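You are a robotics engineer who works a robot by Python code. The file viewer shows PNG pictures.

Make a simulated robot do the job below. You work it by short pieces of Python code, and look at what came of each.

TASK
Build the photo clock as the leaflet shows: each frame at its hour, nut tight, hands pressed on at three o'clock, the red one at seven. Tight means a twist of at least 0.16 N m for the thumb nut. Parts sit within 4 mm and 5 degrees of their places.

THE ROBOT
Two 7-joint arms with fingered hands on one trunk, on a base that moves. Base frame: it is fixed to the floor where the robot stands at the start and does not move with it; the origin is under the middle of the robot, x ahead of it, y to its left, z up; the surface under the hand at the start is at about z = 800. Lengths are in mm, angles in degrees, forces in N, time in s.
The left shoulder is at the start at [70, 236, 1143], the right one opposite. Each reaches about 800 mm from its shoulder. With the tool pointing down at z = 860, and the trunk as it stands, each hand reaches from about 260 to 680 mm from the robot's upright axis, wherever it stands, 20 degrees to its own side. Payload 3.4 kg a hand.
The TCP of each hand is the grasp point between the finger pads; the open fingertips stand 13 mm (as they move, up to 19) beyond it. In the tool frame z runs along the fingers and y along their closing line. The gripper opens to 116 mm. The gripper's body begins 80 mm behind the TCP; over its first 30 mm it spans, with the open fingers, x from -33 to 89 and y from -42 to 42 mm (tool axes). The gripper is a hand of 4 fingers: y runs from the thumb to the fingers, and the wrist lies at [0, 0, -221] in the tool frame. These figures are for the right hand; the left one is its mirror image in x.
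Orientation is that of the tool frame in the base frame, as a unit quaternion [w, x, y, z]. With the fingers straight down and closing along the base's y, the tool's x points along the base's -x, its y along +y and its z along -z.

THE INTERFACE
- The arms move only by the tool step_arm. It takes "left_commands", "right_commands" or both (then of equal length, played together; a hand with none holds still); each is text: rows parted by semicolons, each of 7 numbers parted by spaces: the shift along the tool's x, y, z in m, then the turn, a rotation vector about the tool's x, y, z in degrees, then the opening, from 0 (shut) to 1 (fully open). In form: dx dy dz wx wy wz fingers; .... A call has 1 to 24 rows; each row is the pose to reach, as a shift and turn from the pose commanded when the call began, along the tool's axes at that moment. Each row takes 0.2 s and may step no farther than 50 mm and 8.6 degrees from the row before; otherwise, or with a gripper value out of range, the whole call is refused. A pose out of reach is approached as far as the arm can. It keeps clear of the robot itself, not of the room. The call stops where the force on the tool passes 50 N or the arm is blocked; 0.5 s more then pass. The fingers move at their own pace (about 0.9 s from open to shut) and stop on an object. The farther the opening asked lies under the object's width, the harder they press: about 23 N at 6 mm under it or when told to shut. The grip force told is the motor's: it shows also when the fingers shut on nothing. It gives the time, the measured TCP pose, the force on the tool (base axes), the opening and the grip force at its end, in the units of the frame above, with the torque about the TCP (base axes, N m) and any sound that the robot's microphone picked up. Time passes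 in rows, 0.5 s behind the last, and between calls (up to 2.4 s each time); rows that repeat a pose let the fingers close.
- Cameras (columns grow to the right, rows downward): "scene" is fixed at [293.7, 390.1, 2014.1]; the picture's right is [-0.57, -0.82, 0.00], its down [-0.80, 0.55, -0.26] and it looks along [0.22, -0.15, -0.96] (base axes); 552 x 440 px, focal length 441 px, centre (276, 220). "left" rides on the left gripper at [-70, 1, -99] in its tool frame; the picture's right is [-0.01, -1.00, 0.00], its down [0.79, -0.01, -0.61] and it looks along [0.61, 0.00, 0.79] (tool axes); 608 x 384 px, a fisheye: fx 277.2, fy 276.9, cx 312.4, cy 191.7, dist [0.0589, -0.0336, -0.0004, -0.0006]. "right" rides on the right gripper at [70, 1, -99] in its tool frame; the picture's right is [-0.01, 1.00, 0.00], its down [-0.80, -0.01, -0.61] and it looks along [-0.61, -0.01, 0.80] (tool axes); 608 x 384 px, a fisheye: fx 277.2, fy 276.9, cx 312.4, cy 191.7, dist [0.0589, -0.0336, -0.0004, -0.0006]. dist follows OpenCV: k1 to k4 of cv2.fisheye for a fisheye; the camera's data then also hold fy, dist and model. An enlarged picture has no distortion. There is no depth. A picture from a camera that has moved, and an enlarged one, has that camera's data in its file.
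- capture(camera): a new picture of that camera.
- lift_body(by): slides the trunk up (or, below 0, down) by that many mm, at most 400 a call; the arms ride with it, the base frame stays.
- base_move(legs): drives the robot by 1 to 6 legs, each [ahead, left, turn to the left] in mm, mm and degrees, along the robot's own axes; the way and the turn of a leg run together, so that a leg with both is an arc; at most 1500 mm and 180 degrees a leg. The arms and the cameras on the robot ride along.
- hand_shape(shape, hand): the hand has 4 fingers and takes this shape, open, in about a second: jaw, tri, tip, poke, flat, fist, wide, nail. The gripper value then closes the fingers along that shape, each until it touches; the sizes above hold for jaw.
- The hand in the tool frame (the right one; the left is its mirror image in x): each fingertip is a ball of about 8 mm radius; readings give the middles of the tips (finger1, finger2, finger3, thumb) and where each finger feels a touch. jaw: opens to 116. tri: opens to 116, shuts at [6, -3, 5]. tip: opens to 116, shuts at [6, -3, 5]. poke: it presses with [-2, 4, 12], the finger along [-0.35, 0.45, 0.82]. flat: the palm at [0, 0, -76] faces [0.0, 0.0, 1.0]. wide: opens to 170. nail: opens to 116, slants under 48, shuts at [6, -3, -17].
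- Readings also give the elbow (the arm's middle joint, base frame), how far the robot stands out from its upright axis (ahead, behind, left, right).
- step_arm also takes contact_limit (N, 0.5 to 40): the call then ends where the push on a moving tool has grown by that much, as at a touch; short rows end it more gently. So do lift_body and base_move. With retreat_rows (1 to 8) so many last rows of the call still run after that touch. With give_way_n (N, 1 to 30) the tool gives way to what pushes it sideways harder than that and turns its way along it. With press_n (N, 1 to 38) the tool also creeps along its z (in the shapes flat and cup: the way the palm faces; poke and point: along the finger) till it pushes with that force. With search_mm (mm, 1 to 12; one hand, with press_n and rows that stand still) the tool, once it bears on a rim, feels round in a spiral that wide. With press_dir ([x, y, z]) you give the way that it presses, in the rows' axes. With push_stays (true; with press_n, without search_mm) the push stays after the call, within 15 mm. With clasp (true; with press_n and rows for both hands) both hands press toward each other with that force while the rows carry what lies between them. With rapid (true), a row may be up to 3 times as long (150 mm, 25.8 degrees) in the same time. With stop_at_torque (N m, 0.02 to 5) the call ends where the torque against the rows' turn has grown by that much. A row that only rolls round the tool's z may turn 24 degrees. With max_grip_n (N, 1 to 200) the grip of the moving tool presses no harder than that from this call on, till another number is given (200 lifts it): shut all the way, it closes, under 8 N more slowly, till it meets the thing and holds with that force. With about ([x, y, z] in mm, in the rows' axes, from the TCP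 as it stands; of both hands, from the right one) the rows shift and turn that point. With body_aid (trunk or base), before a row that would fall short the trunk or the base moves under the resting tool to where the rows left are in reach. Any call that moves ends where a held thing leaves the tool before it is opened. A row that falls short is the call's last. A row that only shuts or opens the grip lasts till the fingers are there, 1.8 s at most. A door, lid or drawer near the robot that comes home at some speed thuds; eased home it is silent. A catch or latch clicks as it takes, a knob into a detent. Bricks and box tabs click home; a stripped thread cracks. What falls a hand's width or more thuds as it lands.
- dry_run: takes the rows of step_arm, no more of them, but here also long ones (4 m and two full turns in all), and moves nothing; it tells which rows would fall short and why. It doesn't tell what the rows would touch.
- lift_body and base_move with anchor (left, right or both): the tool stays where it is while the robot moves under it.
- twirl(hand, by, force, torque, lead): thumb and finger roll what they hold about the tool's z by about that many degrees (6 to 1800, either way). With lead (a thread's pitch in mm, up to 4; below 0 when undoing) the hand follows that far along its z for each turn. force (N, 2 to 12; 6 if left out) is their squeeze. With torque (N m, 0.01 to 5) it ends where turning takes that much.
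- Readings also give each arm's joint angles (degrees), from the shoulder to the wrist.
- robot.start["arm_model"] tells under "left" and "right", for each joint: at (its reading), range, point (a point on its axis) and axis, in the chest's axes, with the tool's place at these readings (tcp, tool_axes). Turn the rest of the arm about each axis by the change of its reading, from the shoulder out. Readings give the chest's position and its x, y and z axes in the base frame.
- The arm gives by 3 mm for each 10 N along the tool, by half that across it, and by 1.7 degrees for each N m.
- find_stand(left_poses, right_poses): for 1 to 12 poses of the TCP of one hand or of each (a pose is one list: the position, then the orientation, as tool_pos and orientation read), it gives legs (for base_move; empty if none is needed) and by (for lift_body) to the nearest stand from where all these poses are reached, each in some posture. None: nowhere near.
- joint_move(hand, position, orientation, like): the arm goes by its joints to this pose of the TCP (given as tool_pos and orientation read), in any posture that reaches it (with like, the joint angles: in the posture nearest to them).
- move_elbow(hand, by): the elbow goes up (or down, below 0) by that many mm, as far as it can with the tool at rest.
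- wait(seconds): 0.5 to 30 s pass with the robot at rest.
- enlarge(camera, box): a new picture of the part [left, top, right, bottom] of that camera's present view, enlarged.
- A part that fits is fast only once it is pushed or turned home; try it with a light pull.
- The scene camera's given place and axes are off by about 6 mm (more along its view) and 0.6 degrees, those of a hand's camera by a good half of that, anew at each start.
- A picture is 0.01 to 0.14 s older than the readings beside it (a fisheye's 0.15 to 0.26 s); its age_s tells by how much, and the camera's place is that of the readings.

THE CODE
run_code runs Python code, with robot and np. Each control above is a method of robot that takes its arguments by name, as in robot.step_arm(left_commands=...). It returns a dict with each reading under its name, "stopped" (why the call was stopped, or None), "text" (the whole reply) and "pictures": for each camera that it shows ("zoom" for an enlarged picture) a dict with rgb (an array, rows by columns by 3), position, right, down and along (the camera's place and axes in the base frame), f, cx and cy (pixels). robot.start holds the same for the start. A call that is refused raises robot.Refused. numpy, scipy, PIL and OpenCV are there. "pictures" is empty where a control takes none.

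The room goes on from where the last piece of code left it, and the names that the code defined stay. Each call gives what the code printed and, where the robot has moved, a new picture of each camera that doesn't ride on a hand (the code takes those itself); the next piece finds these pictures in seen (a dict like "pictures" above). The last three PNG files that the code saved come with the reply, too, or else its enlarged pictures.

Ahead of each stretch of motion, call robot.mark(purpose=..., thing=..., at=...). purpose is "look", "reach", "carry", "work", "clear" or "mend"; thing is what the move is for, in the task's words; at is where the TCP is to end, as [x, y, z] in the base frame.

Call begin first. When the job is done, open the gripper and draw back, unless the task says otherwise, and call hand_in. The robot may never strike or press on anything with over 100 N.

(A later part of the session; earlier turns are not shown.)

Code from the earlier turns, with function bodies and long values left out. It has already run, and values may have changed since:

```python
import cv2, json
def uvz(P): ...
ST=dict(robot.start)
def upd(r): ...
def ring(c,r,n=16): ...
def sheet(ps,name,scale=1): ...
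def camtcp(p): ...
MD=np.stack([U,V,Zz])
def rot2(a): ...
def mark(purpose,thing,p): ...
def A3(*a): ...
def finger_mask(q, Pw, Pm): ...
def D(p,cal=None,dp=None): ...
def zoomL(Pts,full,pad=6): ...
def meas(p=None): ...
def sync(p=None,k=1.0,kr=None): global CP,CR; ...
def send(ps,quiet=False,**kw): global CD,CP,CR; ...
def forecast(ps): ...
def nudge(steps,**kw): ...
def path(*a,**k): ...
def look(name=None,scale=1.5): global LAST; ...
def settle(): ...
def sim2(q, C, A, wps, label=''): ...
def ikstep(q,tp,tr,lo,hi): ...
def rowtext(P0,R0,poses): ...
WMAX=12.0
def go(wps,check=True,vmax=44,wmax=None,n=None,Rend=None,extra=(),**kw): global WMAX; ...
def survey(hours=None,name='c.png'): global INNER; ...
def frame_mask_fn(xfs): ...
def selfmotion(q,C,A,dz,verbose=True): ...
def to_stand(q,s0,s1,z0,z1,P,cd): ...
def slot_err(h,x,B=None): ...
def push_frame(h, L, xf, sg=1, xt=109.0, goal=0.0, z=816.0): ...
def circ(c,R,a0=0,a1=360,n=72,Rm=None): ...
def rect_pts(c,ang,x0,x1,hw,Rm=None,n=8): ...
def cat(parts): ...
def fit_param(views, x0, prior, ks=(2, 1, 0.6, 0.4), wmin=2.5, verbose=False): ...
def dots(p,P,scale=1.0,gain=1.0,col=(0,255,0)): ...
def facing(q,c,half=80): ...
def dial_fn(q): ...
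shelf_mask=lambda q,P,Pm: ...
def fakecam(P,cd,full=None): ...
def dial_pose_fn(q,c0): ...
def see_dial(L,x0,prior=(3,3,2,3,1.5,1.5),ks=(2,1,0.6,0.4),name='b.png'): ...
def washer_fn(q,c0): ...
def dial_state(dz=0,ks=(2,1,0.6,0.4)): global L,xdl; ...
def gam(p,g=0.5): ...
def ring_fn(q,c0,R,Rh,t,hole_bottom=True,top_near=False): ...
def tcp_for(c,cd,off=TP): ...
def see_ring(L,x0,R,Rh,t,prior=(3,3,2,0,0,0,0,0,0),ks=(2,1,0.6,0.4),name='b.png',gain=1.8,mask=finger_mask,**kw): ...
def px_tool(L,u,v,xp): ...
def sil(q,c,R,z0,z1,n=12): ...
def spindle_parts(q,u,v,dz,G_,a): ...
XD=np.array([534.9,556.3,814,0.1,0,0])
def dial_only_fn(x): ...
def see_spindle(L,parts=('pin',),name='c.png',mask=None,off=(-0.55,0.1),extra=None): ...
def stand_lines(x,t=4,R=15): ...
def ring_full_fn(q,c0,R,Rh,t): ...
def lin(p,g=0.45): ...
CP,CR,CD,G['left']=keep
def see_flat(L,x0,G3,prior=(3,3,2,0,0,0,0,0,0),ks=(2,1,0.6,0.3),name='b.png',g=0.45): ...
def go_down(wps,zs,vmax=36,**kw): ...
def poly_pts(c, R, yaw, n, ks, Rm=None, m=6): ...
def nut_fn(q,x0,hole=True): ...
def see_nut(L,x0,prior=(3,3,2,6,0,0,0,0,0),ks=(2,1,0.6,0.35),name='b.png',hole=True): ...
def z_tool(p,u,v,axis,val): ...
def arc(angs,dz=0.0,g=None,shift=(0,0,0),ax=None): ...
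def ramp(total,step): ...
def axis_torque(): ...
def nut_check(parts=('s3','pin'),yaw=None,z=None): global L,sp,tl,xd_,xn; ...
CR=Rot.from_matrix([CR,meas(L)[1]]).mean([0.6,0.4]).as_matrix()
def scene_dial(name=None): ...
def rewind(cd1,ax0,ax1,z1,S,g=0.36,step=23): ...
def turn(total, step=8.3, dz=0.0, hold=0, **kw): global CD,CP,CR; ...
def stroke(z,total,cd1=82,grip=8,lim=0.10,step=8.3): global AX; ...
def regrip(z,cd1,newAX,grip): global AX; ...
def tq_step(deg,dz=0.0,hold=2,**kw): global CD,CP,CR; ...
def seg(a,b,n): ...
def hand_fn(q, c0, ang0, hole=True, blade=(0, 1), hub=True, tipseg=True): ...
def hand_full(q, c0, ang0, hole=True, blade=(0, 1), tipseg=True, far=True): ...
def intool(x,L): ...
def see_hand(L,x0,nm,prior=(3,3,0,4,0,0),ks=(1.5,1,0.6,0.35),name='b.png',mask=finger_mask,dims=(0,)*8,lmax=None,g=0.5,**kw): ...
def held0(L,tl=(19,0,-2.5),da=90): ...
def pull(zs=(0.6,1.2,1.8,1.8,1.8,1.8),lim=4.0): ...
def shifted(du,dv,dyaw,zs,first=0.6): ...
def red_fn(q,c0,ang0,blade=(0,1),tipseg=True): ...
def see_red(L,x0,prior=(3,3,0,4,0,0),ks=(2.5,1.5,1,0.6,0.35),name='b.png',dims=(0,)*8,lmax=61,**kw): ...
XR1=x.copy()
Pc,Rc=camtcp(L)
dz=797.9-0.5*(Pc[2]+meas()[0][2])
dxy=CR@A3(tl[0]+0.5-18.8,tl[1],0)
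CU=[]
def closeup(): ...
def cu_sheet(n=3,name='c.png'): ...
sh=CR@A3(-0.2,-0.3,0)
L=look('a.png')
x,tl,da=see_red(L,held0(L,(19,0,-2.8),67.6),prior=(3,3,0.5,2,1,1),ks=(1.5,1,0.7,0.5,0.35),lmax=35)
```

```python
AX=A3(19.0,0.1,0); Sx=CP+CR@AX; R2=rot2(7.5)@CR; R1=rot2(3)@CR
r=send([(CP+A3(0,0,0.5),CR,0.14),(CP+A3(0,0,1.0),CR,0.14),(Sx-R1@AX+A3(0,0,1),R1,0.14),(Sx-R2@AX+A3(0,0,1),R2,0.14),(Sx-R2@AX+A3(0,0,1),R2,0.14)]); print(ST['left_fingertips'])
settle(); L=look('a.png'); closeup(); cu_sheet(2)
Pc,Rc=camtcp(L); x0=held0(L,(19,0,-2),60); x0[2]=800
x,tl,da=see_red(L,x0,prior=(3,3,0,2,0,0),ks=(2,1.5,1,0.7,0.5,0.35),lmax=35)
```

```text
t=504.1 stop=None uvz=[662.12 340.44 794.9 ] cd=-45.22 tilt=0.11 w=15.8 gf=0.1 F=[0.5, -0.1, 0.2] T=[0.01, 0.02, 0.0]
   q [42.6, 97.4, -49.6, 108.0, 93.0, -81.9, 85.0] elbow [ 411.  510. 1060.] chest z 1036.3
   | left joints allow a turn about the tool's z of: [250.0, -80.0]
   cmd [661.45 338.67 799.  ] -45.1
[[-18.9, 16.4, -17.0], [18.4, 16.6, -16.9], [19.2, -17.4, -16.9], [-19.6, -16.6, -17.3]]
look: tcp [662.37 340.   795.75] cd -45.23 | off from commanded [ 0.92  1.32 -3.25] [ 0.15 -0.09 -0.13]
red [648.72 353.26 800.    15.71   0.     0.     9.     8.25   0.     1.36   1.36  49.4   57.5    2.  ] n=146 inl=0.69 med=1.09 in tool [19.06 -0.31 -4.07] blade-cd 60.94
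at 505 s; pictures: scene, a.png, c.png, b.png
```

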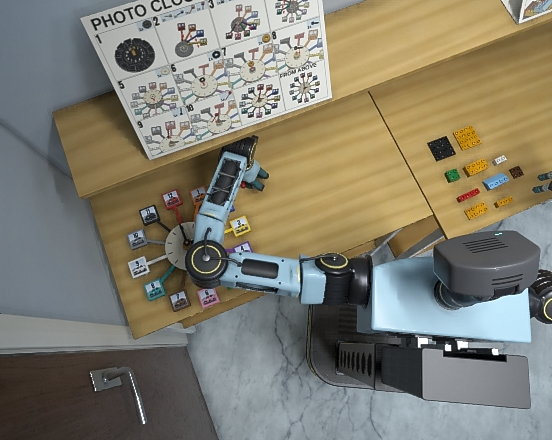

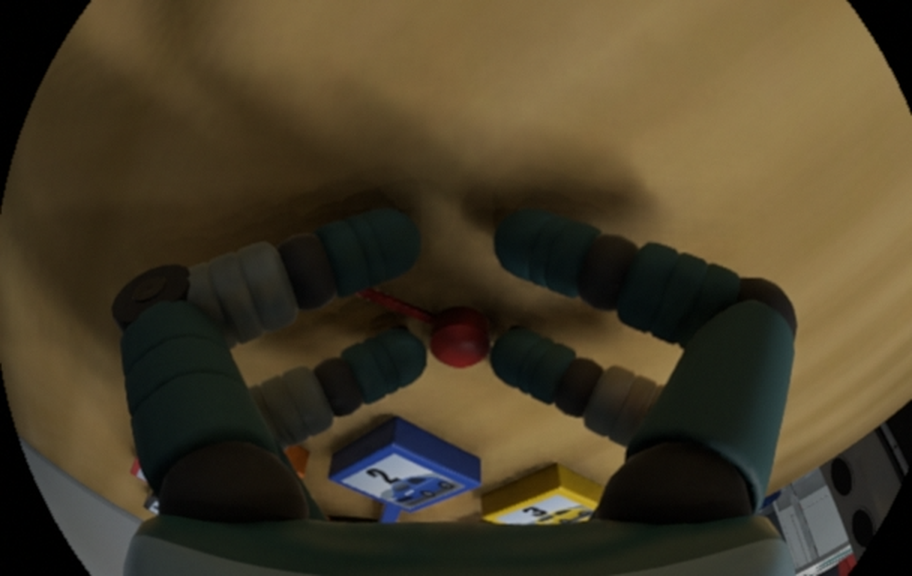

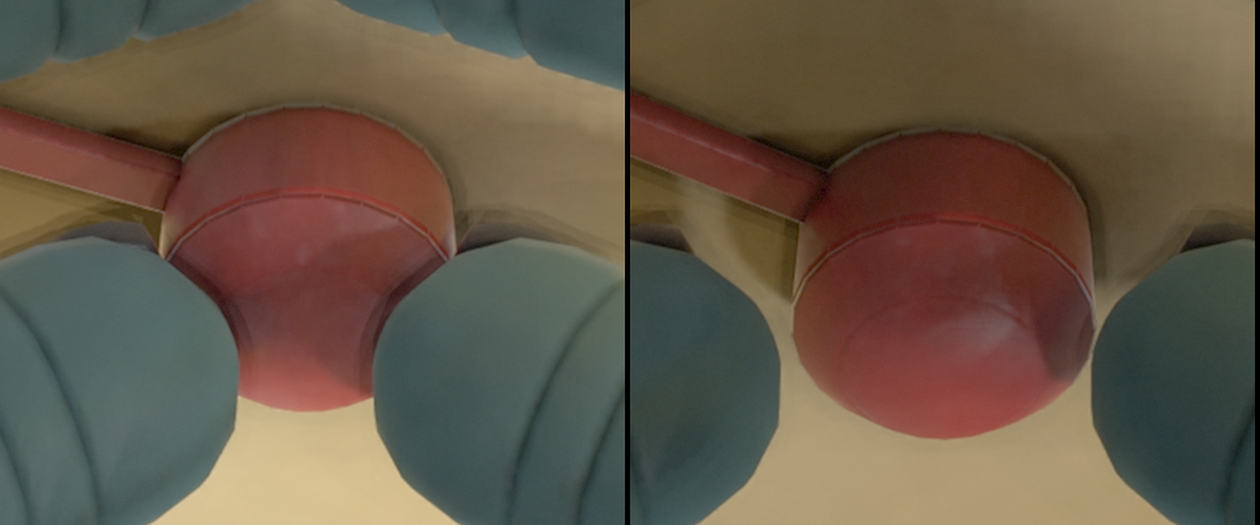

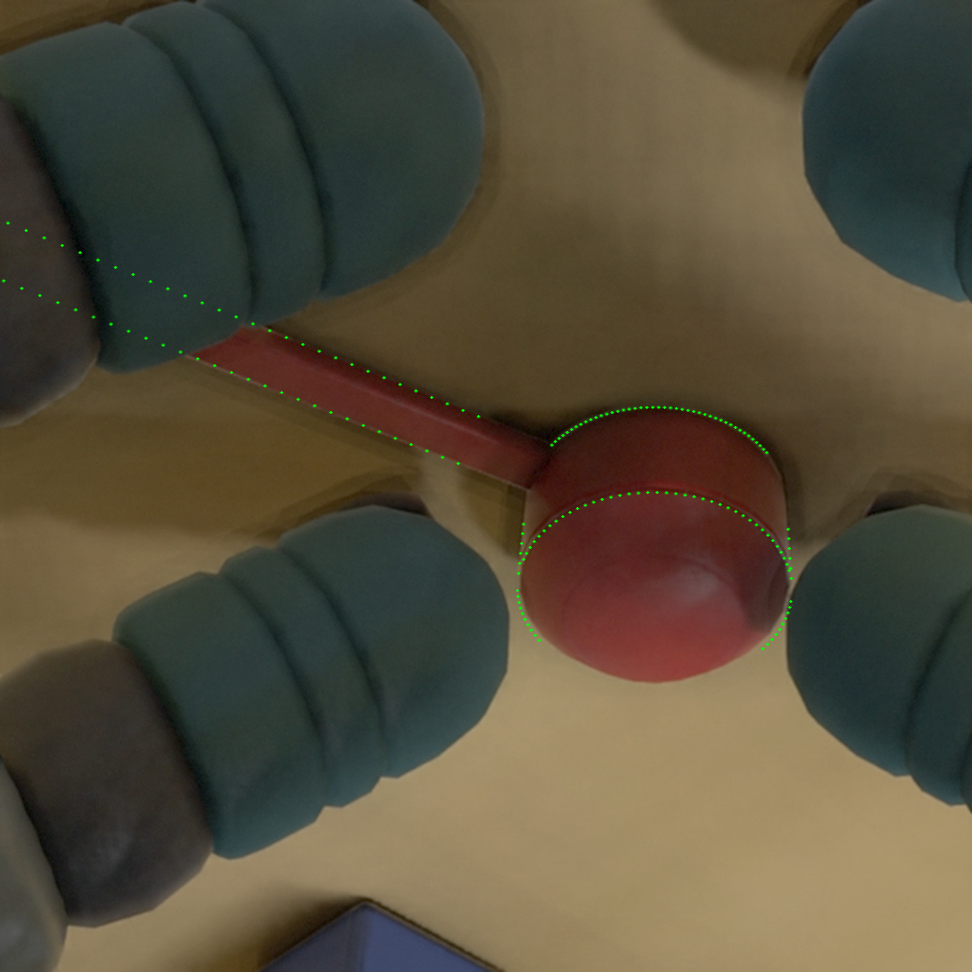

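```python
sync(L,1.0,0.0); AX=A3(19.0,0,0); sh=CR@A3(0,-0.35,0)
ps=shifted(sh[0],sh[1],0.7,(1.2,1.9,1.9),first=1); ps+=[(ps[-1][0],ps[-1][1],0.0)]*5
r=send(ps,max_grip_n=12); print(ST['left_fingertips'])
L=look('a.png'); closeup(); sheet([gam(p,0.55)[100:520,60:560] for p in(CU[1],CU[-1])],'c.png',1.25)
x,tl,da=see_red(L,held0(L,(19,0,-2.2),60),prior=(3,3,0.5,2,1,1),ks=(1.5,1,0.7,0.5,0.35),lmax=35)
```

```text
t=507.2 stop=None uvz=[661.57 339.61 798.5 ] cd=-44.71 tilt=0.23 w=1.4 gf=11.9 F=[-0.2, -0.2, 0.7] T=[0.02, 0.02, 0.03]
   q [42.8, 97.3, -49.3, 108.0, 93.1, -82.5, 85.5] elbow [ 413.  514. 1059.] chest z 1036.3
   | left_mean force: [0.01, 0.04, 0.77]
   | left_touch: [-, [19.6, 9.0, -9.9], [20.3, -8.6, -9.1], -]
   | left joints allow a turn about the tool's z of: [250.0, -80.0]
   cmd [662.29 339.91 797.65] -44.4
[[-18.8, 6.2, -19.2], [18.8, 12.4, -16.7], [19.0, -12.3, -16.6], [-19.6, -5.9, -18.9]]
look: tcp [661.64 340.08 798.55] cd -44.72 | off from commanded [-0.64  0.17  0.9 ] [ 0.16 -0.03 -0.33]
red [648.06 353.96 800.76  15.28   0.18   1.06   9.     8.25   0.     1.36   1.36  49.4   57.5    2.  ] n=100 inl=0.78 med=0.48 in tool [19.3   0.14 -2.16] blade-cd 60.02
at 507 s; pictures: scene, a.png, c.png, b.png
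```

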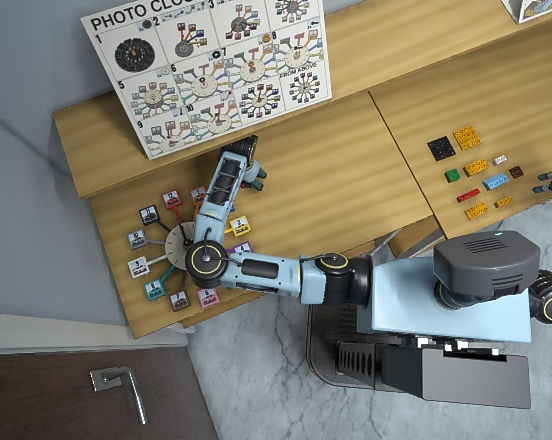

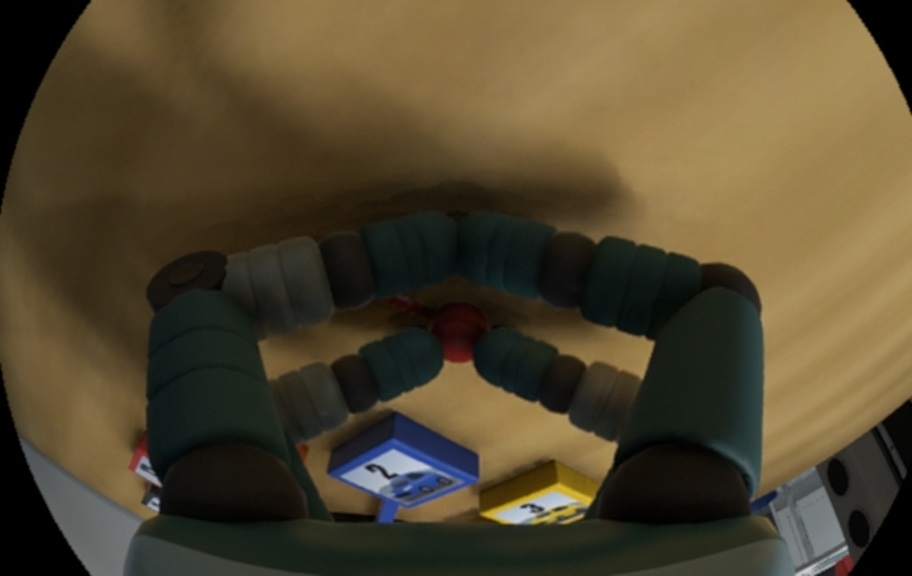

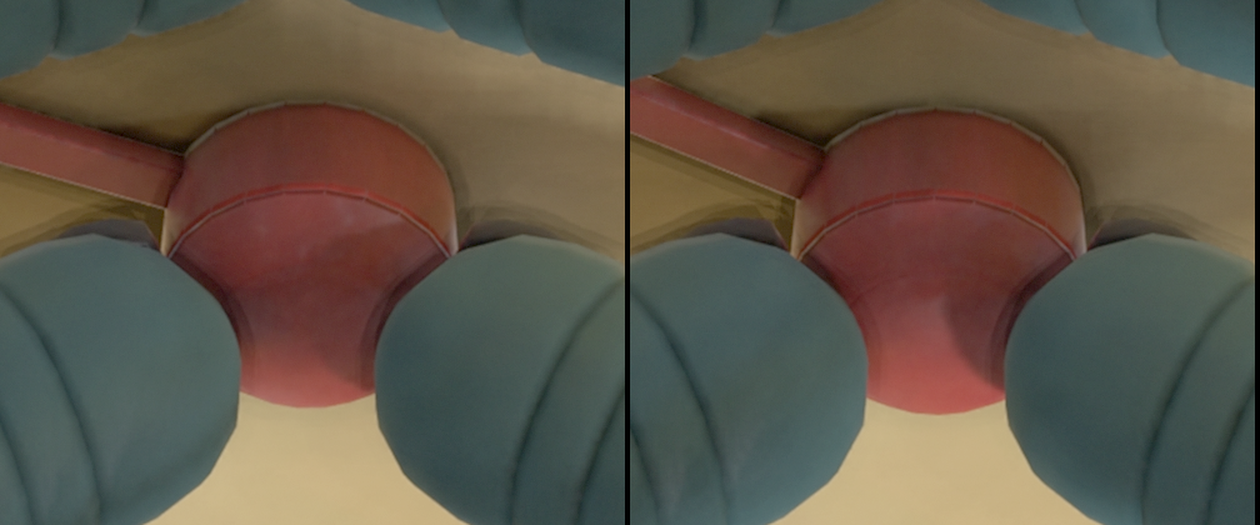

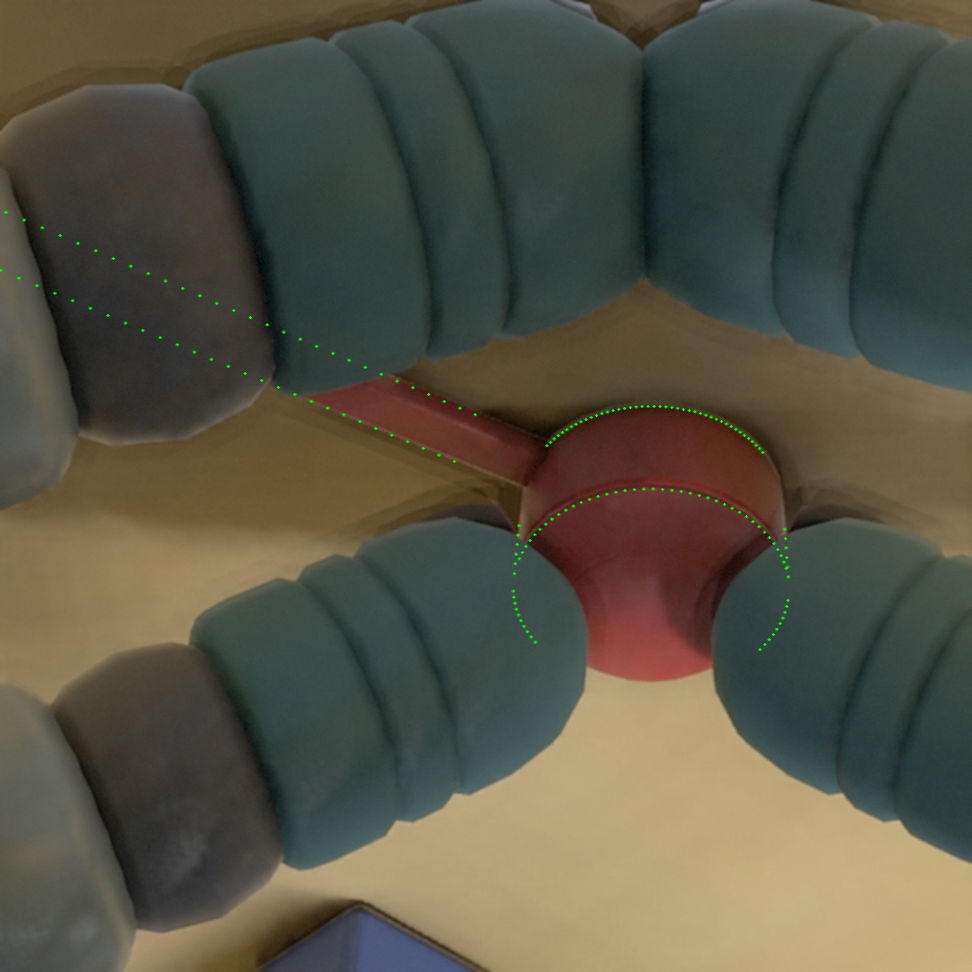

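```python
HT=A3(19.0,0.15,-2.0); S=A3(534.5,556.5,0); cdp=90.0; t=tcp_for(S,cdp,HT*[1,1,0]); print(t)
wps=[(CP[0],CP[1],812,CD,0),(630,385,830,-20,0),(585,450,856,20,0),(556,505,876,55,0),(t[0]+3,t[1]-18,877,cdp-6,0),(t[0],t[1],874,cdp,0),(t[0],t[1],857,cdp+2,0)]
ps=path(wps,40,WMAX,None,None); c,qs=forecast(ps)
rr=robot.dry_run(left_commands=rowtext(CP,CR,ps[-24:])); print(rr['text'][:900])
q0=ST['left_joint angles']; C=uvz(ST['chest position']); A=MD@np.array(ST['chest axes']).T
qa=np.array([47.5,141.1,-71.9,104.3,119.3,-72.5,162.0])
for lab,dC in(('as is',(0,0,0)),('trunk +40',(0,0,40)),('trunk -40',(0,0,-40))):
    qq=sim2(qa,C+A3(*dC),A,[(t[0],t[1],874,90),(t[0],t[1],858,90)],lab)
```

```text
[534.65 575.5 ]
forecast: rows 21 shelf clearance 27 at [ 609.  414. 1063.] max v 611 q7 86..172 end q [ 43. 141. -74. 105. 122. -67. 172.] elbow [ 258.  502. 1183.] err 0.1
every row is in reach
left fingertips at the last pose, as now bent (base frame): [[636.0, 477.0, 877.0], [624.0, 440.0, 875.0], [648.0, 436.0, 875.0], [648.0, 475.0, 877.0]]
as is [535. 576. 874.  90.] q [ 46. 141. -72. 104. 120. -71. 171.] elbow [ 250.  505. 1180.] shelf 70 err 0.0
as is [535. 576. 858.  90.] q [ 45. 140. -74. 105. 120. -68. 171.] elbow [ 255.  506. 1179.] shelf 75 err 0.0
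trunk +40 [535. 576. 874.  90.] q [ 42. 139. -77. 105. 121. -63. 171.] elbow [ 266.  506. 1221.] shelf 67 err 0.0
trunk +40 [535. 576. 858.  90.] q [ 41. 138. -79. 105. 121. -60. 171.] elbow [ 272.  507. 1219.] shelf 75 err 0.0
trunk -40 [535. 576. 874.  90.] q [ 45. 143. -67. 102. 123. -77. 170.] elbow [ 244.  499. 1148.] shelf 70 err 0.0
trunk -40 [535. 576. 858.  90.] q [ 45. 143. -69. 103. 122. -75. 170.] elbow [ 246.  501. 1145.] shelf 75 err 0.0
at 507 s; pictures: scene
```

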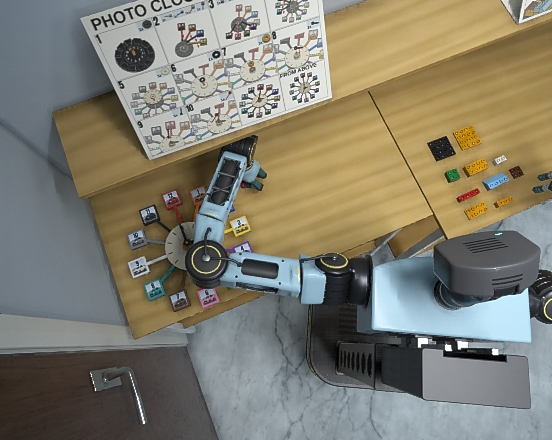

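```python
mark('carry','red hand',(t[0],t[1],860))
r=nudge([(0,0,z,0) for z in(0.5,1.0,1.7,2.6,3.8,5,6,6,6)]); print(ST['left_fingertips'])
a=closeup(); L1=look('a.png')
x1,tl1,da1=see_red(L1,held0(L1,(19,0,-1.8),60),prior=(3,3,0.05,2,1,1),ks=(1.5,1,0.7,0.5,0.35),lmax=35,name=None)
r=upd(robot.wait(seconds=3.0)); print(ST['left_touch'],ST['left_grasp_force'])
b=closeup(); L=look('a.png')
x,tl,da=see_red(L,held0(L,(19,0,-1.8),60),prior=(3,3,0.05,2,1,1),ks=(1.5,1,0.7,0.5,0.35),lmax=35)
sheet([gam(p,0.55)[100:520,60:560] for p in CU[-3:]],'c.png',1.05)
def flowdiff(a,b,box):
    A_=np.float32(a['rgb'][...,0].astype(float)-a['rgb'][...,1])[box[1]:box[3],box[0]:box[2]]; B_=np.float32(b['rgb'][...,0].astype(float)-b['rgb'][...,1])[box[1]:box[3],box[0]:box[2]]
    A_=cv2.GaussianBlur(A_,(0,0),1.5);B_=cv2.GaussianBlur(B_,(0,0),1.5); W=np.eye(2,3,dtype=np.float32)
    try: cv2.findTransformECC(A_,B_,W,cv2.MOTION_TRANSLATION,(3,100,1e-5))
    except Exception as e: return None
    return (W[:,2]/13).round(3)
print('hub shift mm',flowdiff(a,b,(240,165,400,230)),'blade',flowdiff(a,b,(90,160,200,270)))
```

```text
t=509.3 stop=None uvz=[662.08 340.64 804.1 ] cd=-44.71 tilt=0.23 w=1.6 gf=12.2 F=[0.2, -0.2, 0.0] T=[0.02, 0.01, 0.02]
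   q [43.1, 97.5, -48.7, 108.0, 93.4, -83.3, 85.4] elbow [ 412.  510. 1058.] chest z 1036.3
   | left_mean force: [0.27, -0.16, -0.27]
   | left_touch: [-, [20.2, 9.0, -8.4], [19.8, -8.8, -8.9], -]
   | left joints allow a turn about the tool's z of: [250.0, -80.0]
   cmd [662.29 339.91 803.65] -44.4
[[-18.5, 4.8, -20.3], [18.8, 12.4, -16.7], [19.0, -12.3, -16.6], [-19.6, -5.9, -18.9]]
look: tcp [662.09 341.16 804.49] cd -44.72 | off from commanded [-0.2   1.25  0.84] [ 0.16 -0.04 -0.32]
red [648.73 354.79 806.48  15.27  -0.97  -0.81   9.     8.25   0.     1.36   1.36  49.4   57.5    2.  ] n=96 inl=0.88 med=0.42 in tool [18.93  0.12 -1.8 ] blade-cd 59.99
[None, [20.1, 9.5, -9.5], [20.1, -8.7, -9.2], None] 12.0
look: tcp [662.   341.25 804.8 ] cd -44.72 | off from commanded [-0.29  1.34  1.15] [ 0.17 -0.04 -0.32]
red [648.6  354.88 806.79  15.33  -0.89  -0.79   9.     8.25   0.     1.36   1.36  49.4   57.5    2.  ] n=96 inl=0.89 med=0.40 in tool [18.94  0.12 -1.8 ] blade-cd 60.05
hub shift mm [0.037 0.012] blade [ 0.006 -0.006]
at 512 s; pictures: scene, a.png, b.png, c.png
```

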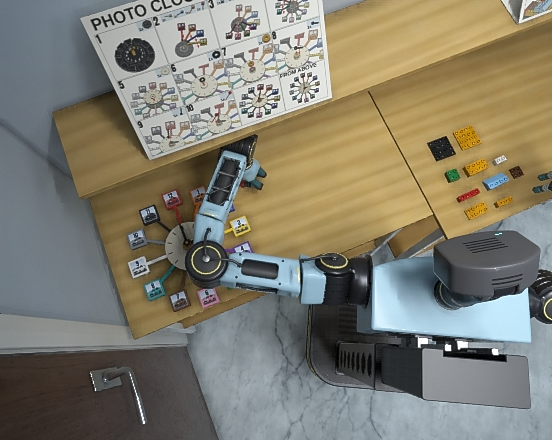

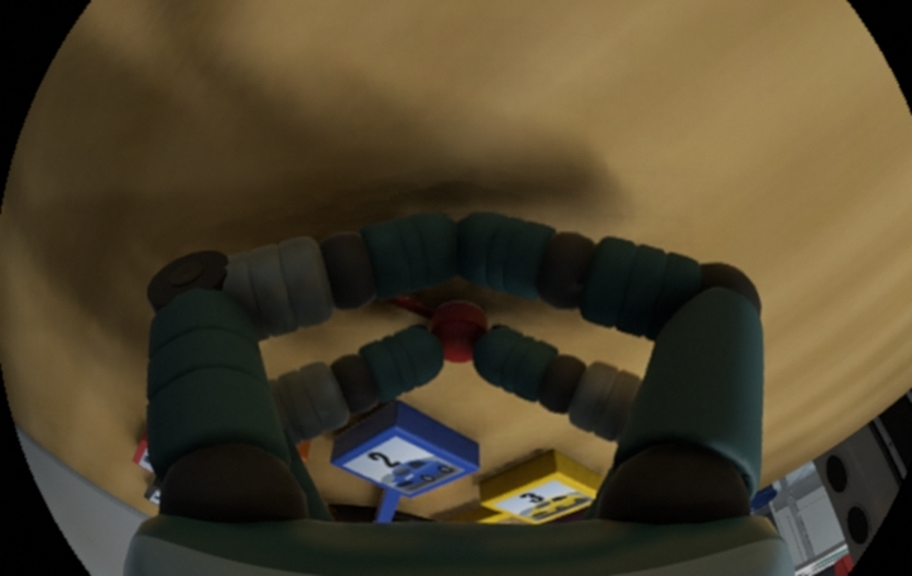

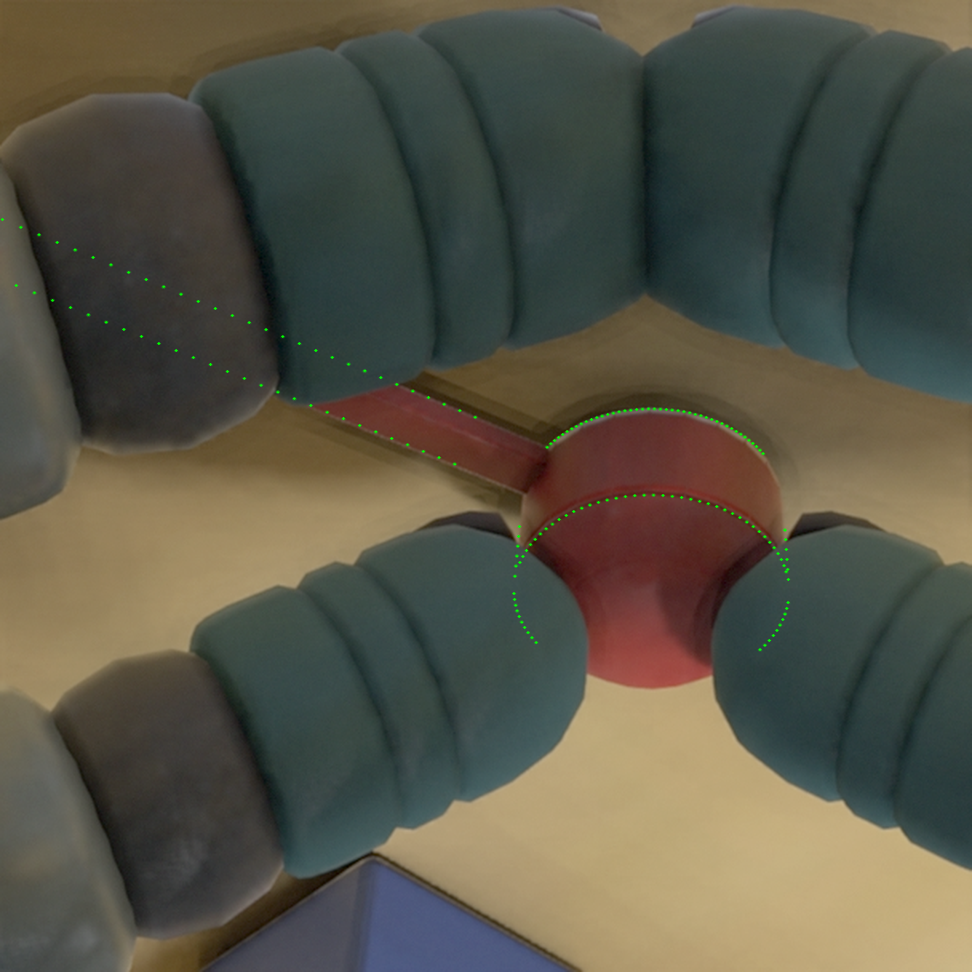

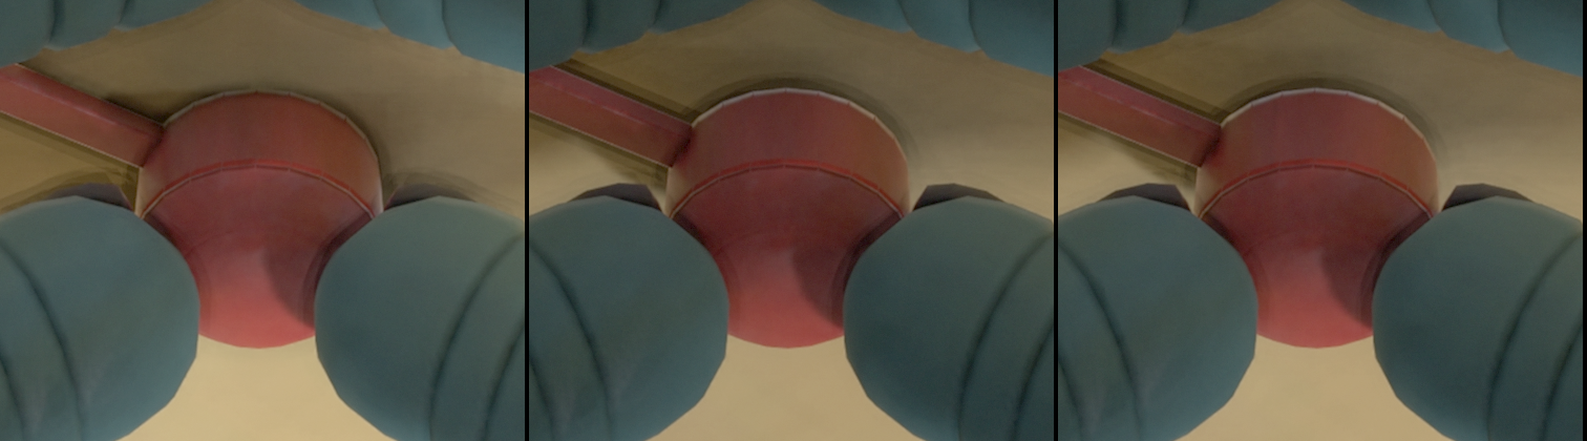

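```python
HT=A3(19.5,0.15,-1.6); S=A3(534.0,556.3,0); cdp=89.5; t=tcp_for(S,cdp,HT*[1,1,0]); print(t)
wps=[(CP[0]-4,CP[1]+5,820,CD+3,0),(630,385,838,-20,0),(585,450,860,20,0),(556,505,878,55,0),(t[0]+3,t[1]-18,879,cdp-6,0),(t[0],t[1],876,cdp,0)]
ps=path(wps,32,WMAX,None,None); c,qs=forecast(ps); assert c>8
r=send(ps)
settle(); L=look('a.png'); print(ST['left_fingertips']); closeup()
assert ST['left_touch'][1] is not None
x,tl,da=see_red(L,held0(L,(19.1,0.1,-1.6),60),prior=(3,3,0.05,2,1,1),ks=(1.5,1,0.7,0.5,0.35),lmax=35)
sp,xd=see_spindle(L,('pin',),off=(-0.3,0.2)); print('hub-spindle',(x[:2]-sp[:2]).round(2),'gap',x[2]-sp[2]-868.1,'blade-dial',x[3]-xd[3])
```

```text
[534.32016173 575.79794852]
forecast: rows 21 shelf clearance 21 at [ 609.  414. 1070.] max v 612 q7 87..170 end q [ 46. 142. -72. 104. 120. -72. 170.] elbow [ 249.  505. 1178.] err 0.0
t=516.7 stop=None uvz=[534.02 575.32 877.6 ] cd=89.16 tilt=0.16 w=1.6 gf=11.7 F=[-0.3, 0.5, 0.1] T=[0.0, 0.02, -0.01]
   q [46.5, 141.5, -72.0, 104.2, 120.1, -71.9, 170.1] elbow [ 251.  505. 1181.] chest z 1037.3
   | left_touch: [-, [20.4, 9.8, -8.6], [19.6, -8.5, -8.9], -]
   | left joints allow a turn about the tool's z of: [350.0, -10.0]
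   cmd [534.32 575.8  876.  ] 89.5
look: tcp [534.31 576.57 877.94] cd 89.14 | off from commanded [-0.01  0.77  1.94] [ 0.24 -0.04 -0.36]
[[-18.5, 4.8, -20.3], [18.8, 12.4, -16.7], [19.0, -12.3, -16.6], [-19.6, -5.9, -18.9]]
red [533.96 557.81 879.58 150.12   0.34  -0.52   9.     8.25   0.     1.36   1.36  49.4   57.5    2.  ] n=97 inl=0.75 med=0.45 in tool [19.24  0.1  -1.6 ] blade-cd 60.99
dial [535.26 559.06 814.8   -0.05   0.06   0.1 ] n=226 inl=0.87 med=0.38
spindle [534.92 559.89] dz 0.8 n=48 inl=0.77 med=0.59 from dial [-0.34  0.82]
hub-spindle [-0.96 -2.07] gap 10.674423653199597 blade-dial 150.1657961059171
at 517 s; pictures: scene, a.png, b.png, c.png
```

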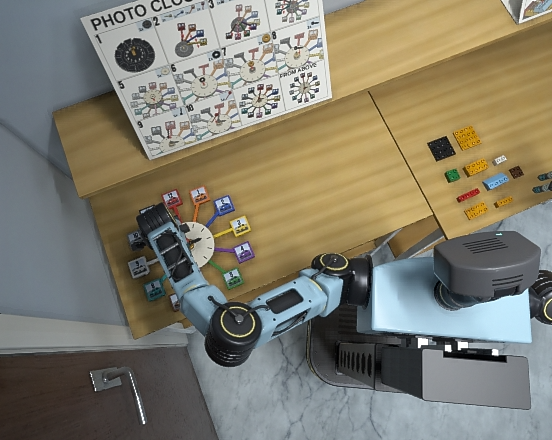

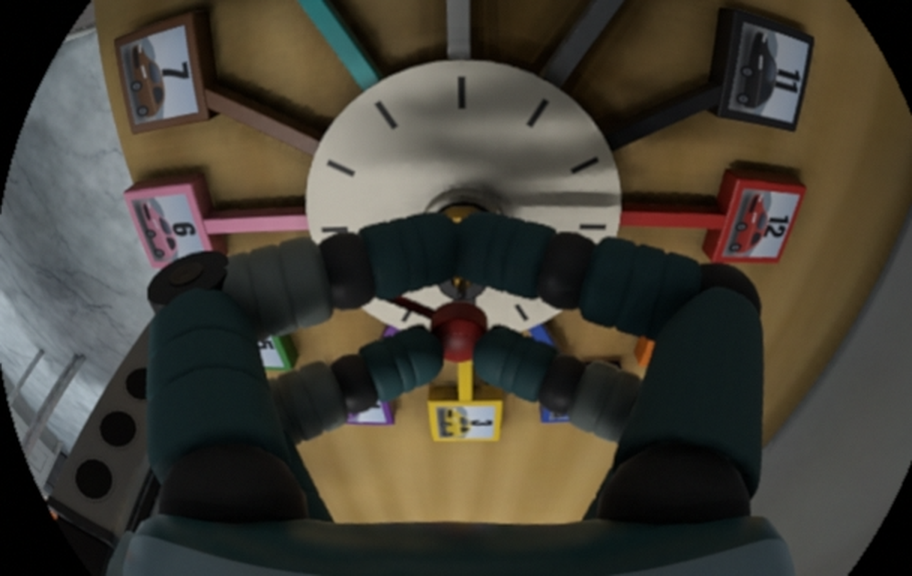

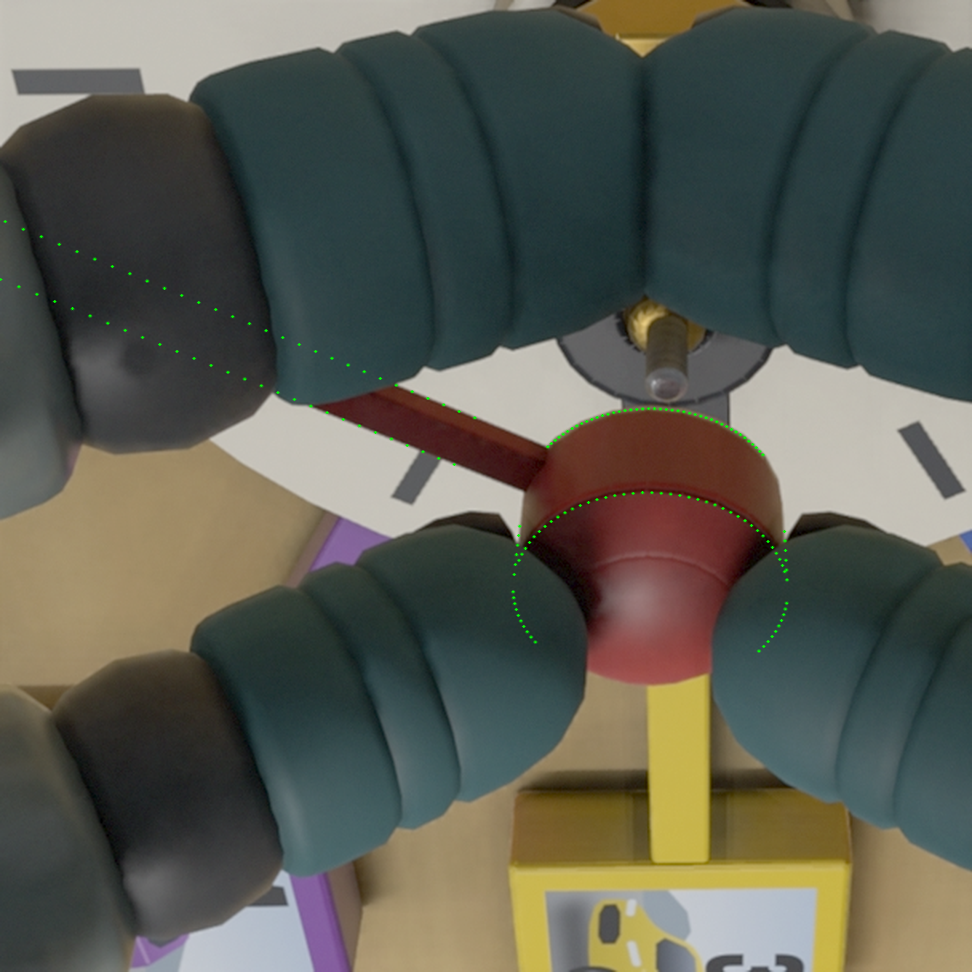

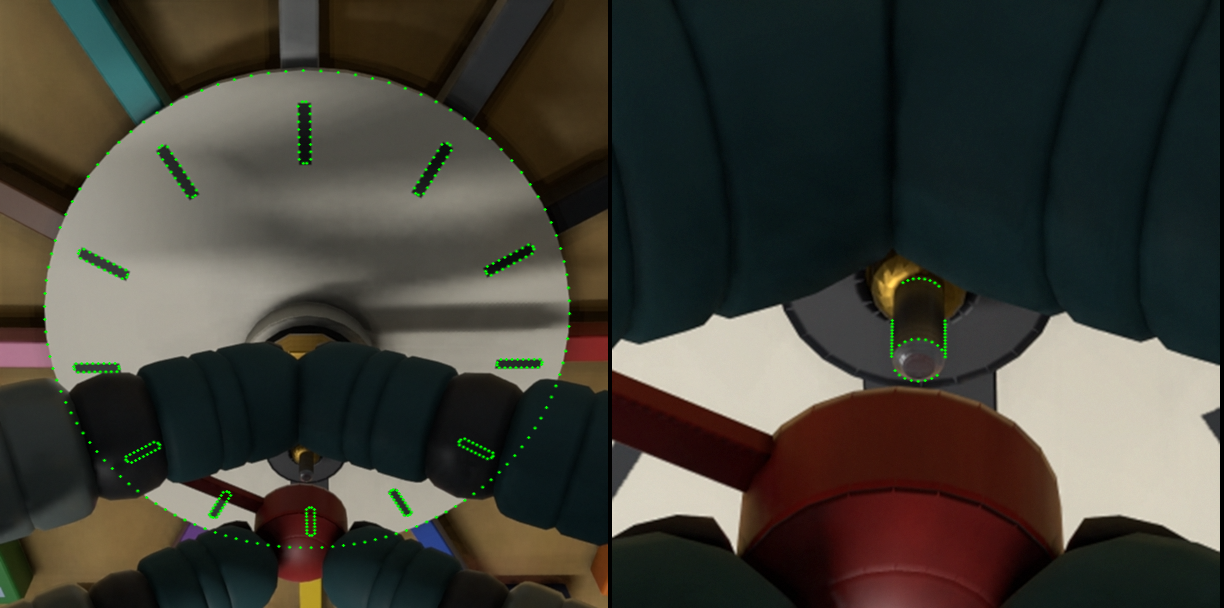

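```python
AX=A3(19.1,0.2,0)
def pin_in_tool(L,off=(-0.34,0.82)):
    p1=zoomL(ring(A3(XD[0],XD[1],820),69),L); xd,info=fit_param([(D(p1),dial_only_fn,finger_mask)],XD+[0,1.5,0,0,0,0],(3,3,2,3,0.3,0.3),(3,2,1,0.6,0.4))
    c=A3(xd[0]+off[0],xd[1]+off[1],868.1+xd[2]-814); Pc,Rc=camtcp(L); tl=(MD@Rc).T@(c-MD@Pc); print('dial',xd.round(2),info,'pin tip in tool',tl.round(2)); return tl,xd
tl0,xd=pin_in_tool(L); d=CR@A3(tl0[0]-AX[0],tl0[1]-AX[1],0); print(d)
r=send(shifted(d[0],d[1],-0.3,(-0.8,-3,-5.5,-7.5,-8.4,-8.4,-8.4)),contact_limit=2.0)
settle(); L=look('a.png'); closeup()
tl0,xd=pin_in_tool(L)
x,tl,da=see_red(L,held0(L,(19.1,0.1,-1.6),60),prior=(3,3,0.05,2,1,1),ks=(1.5,1,0.7,0.5,0.35),lmax=35)
sheet([gam(p,0.55)[100:520,60:560] for p in CU[-3:]],'c.png',1.05)
```

```text
dial [535.26 559.06 814.8   -0.05   0.06   0.1 ] n=226 inl=0.88 med=0.39 pin tip in tool [17.19 -0.82  9.08]
[1.03179886 1.90524277 0.        ]
t=518.8 stop=None uvz=[534.48 579.08 869.3 ] cd=89.16 tilt=0.32 w=1.6 gf=12.1 F=[1.2, -0.1, 1.2] T=[0.01, -0.02, 0.01]
   q [46.5, 140.8, -73.2, 104.1, 119.4, -70.6, 170.1] elbow [ 252.  506. 1178.] chest z 1037.3
   | left_mean force: [-0.08, -0.14, -0.26]
   | left_touch: [-, [20.9, 8.6, -9.3], [20.2, -9.0, -9.1], -]
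   | left joints allow a turn about the tool's z of: [350.0, -10.0]
   cmd [535.45 577.7  867.6 ] 89.2
look: tcp [534.1  578.54 869.1 ] cd 89.13 | off from commanded [-1.35  0.84  1.5 ] [ 0.18 -0.02 -0.07]
dial [534.02 558.69 814.82  -0.05   0.08  -0.02] n=211 inl=0.87 med=0.39 pin tip in tool [18.91 -0.1   0.12]
red [533.55 559.53 870.63 150.64  -0.14  -1.24   9.     8.25   0.     1.36   1.36  49.4   57.5    2.  ] n=98 inl=0.81 med=0.55 in tool [18.9   0.03 -1.6 ] blade-cd 61.53
at 519 s; pictures: scene, a.png, b.png, c.png
```

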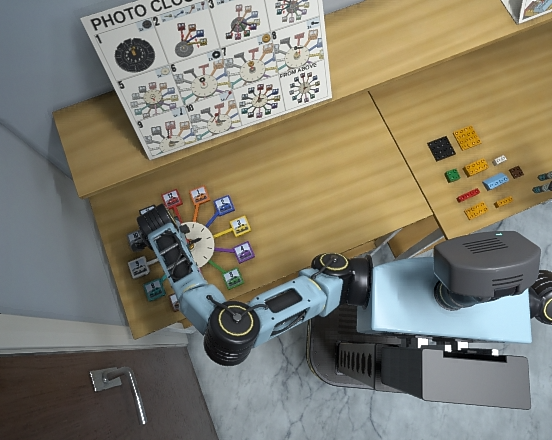

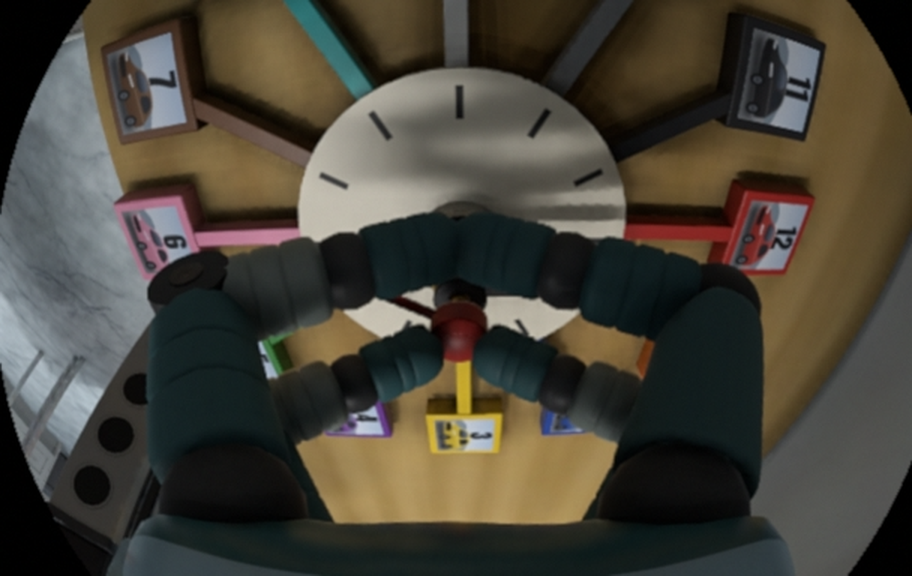

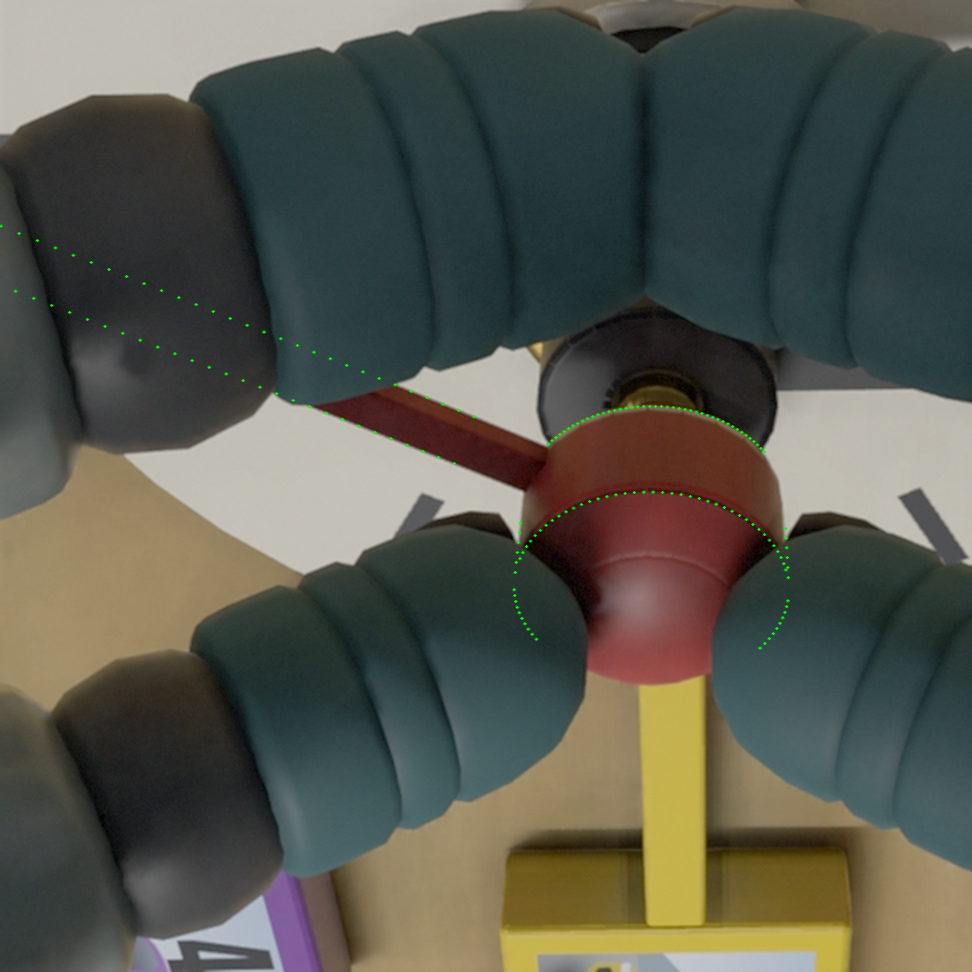

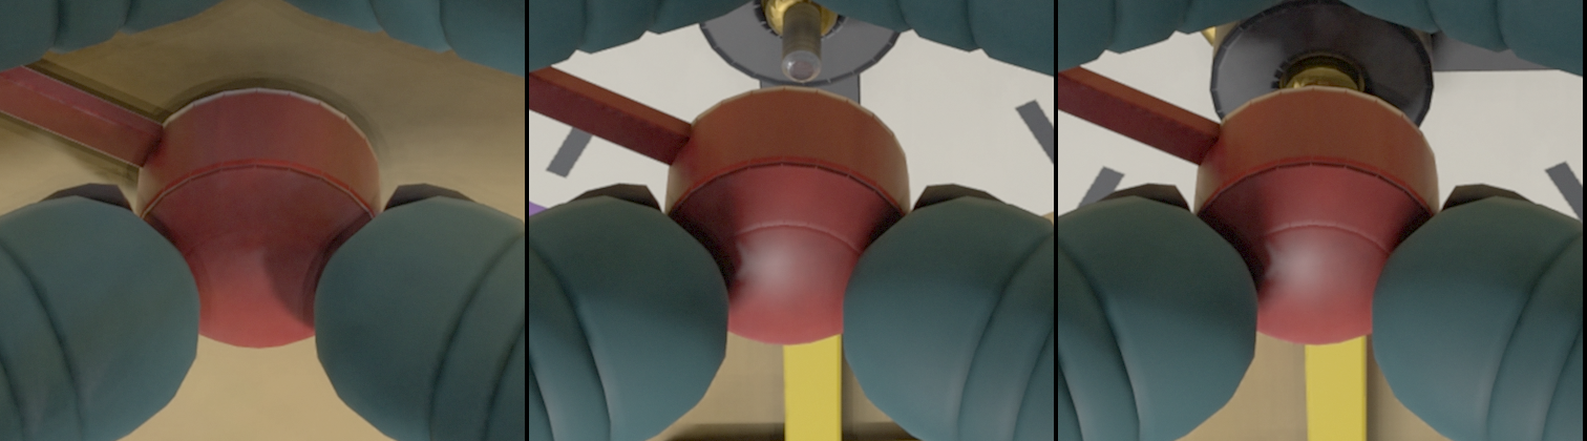

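```python
mark('work','red hand',(CP[0],CP[1],859))
d=CR@A3(-0.1,-0.2,0)
r=send(shifted(d[0],d[1],0,(-0.6,-1.2,-1.7,-2.2,-2.7,-3.3,-4,-4.7,-5.4,-5.4,-5.4),first=1),contact_limit=1.8)
L=look('a.png'); closeup()
tl0,xd=pin_in_tool(L)
x,tl,da=see_red(L,held0(L,(19.0,0.1,-1.6),60.5),prior=(3,3,0.05,2,1,1),ks=(1.5,1,0.7,0.5,0.35),lmax=35); print('blade-dial',x[3]-xd[3])
sheet([gam(p,0.55)[100:520,60:560] for p in CU[-2:]],'c.png',1.25)
```

```text
t=521.7 stop=None uvz=[535.78 577.2  863.9 ] cd=89.00 tilt=0.23 w=1.6 gf=12.2 F=[0.2, -0.6, 1.3] T=[0.0, -0.02, 0.03]
   q [46.6, 140.4, -73.9, 104.2, 119.1, -69.8, 170.2] elbow [ 253.  506. 1175.] chest z 1037.3
   | left_mean force: [-0.11, -0.67, 0.16]
   | left_touch: [-, [19.7, 9.6, -9.0], [19.7, -9.6, -9.2], -]
   | left joints allow a turn about the tool's z of: [350.0, -10.0]
   cmd [535.65 577.8  862.2 ] 89.2
look: tcp [535.03 577.52 862.81] cd 89.07 | off from commanded [-0.63 -0.28  0.61] [ 0.18 -0.07 -0.13]
dial [534.54 557.92 812.87  -0.04   0.15   0.07] n=204 inl=0.81 med=0.47 pin tip in tool [18.91  0.22 -4.69]
red [534.33 558.63 863.88 150.65   0.42  -0.25   9.     8.25   0.     1.36   1.36  49.4   57.5    2.  ] n=99 inl=0.91 med=0.40 in tool [19.03  0.08 -1.6 ] blade-cd 61.53
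blade-dial 150.69107226711074
at 522 s; pictures: scene, a.png, b.png, c.png
```

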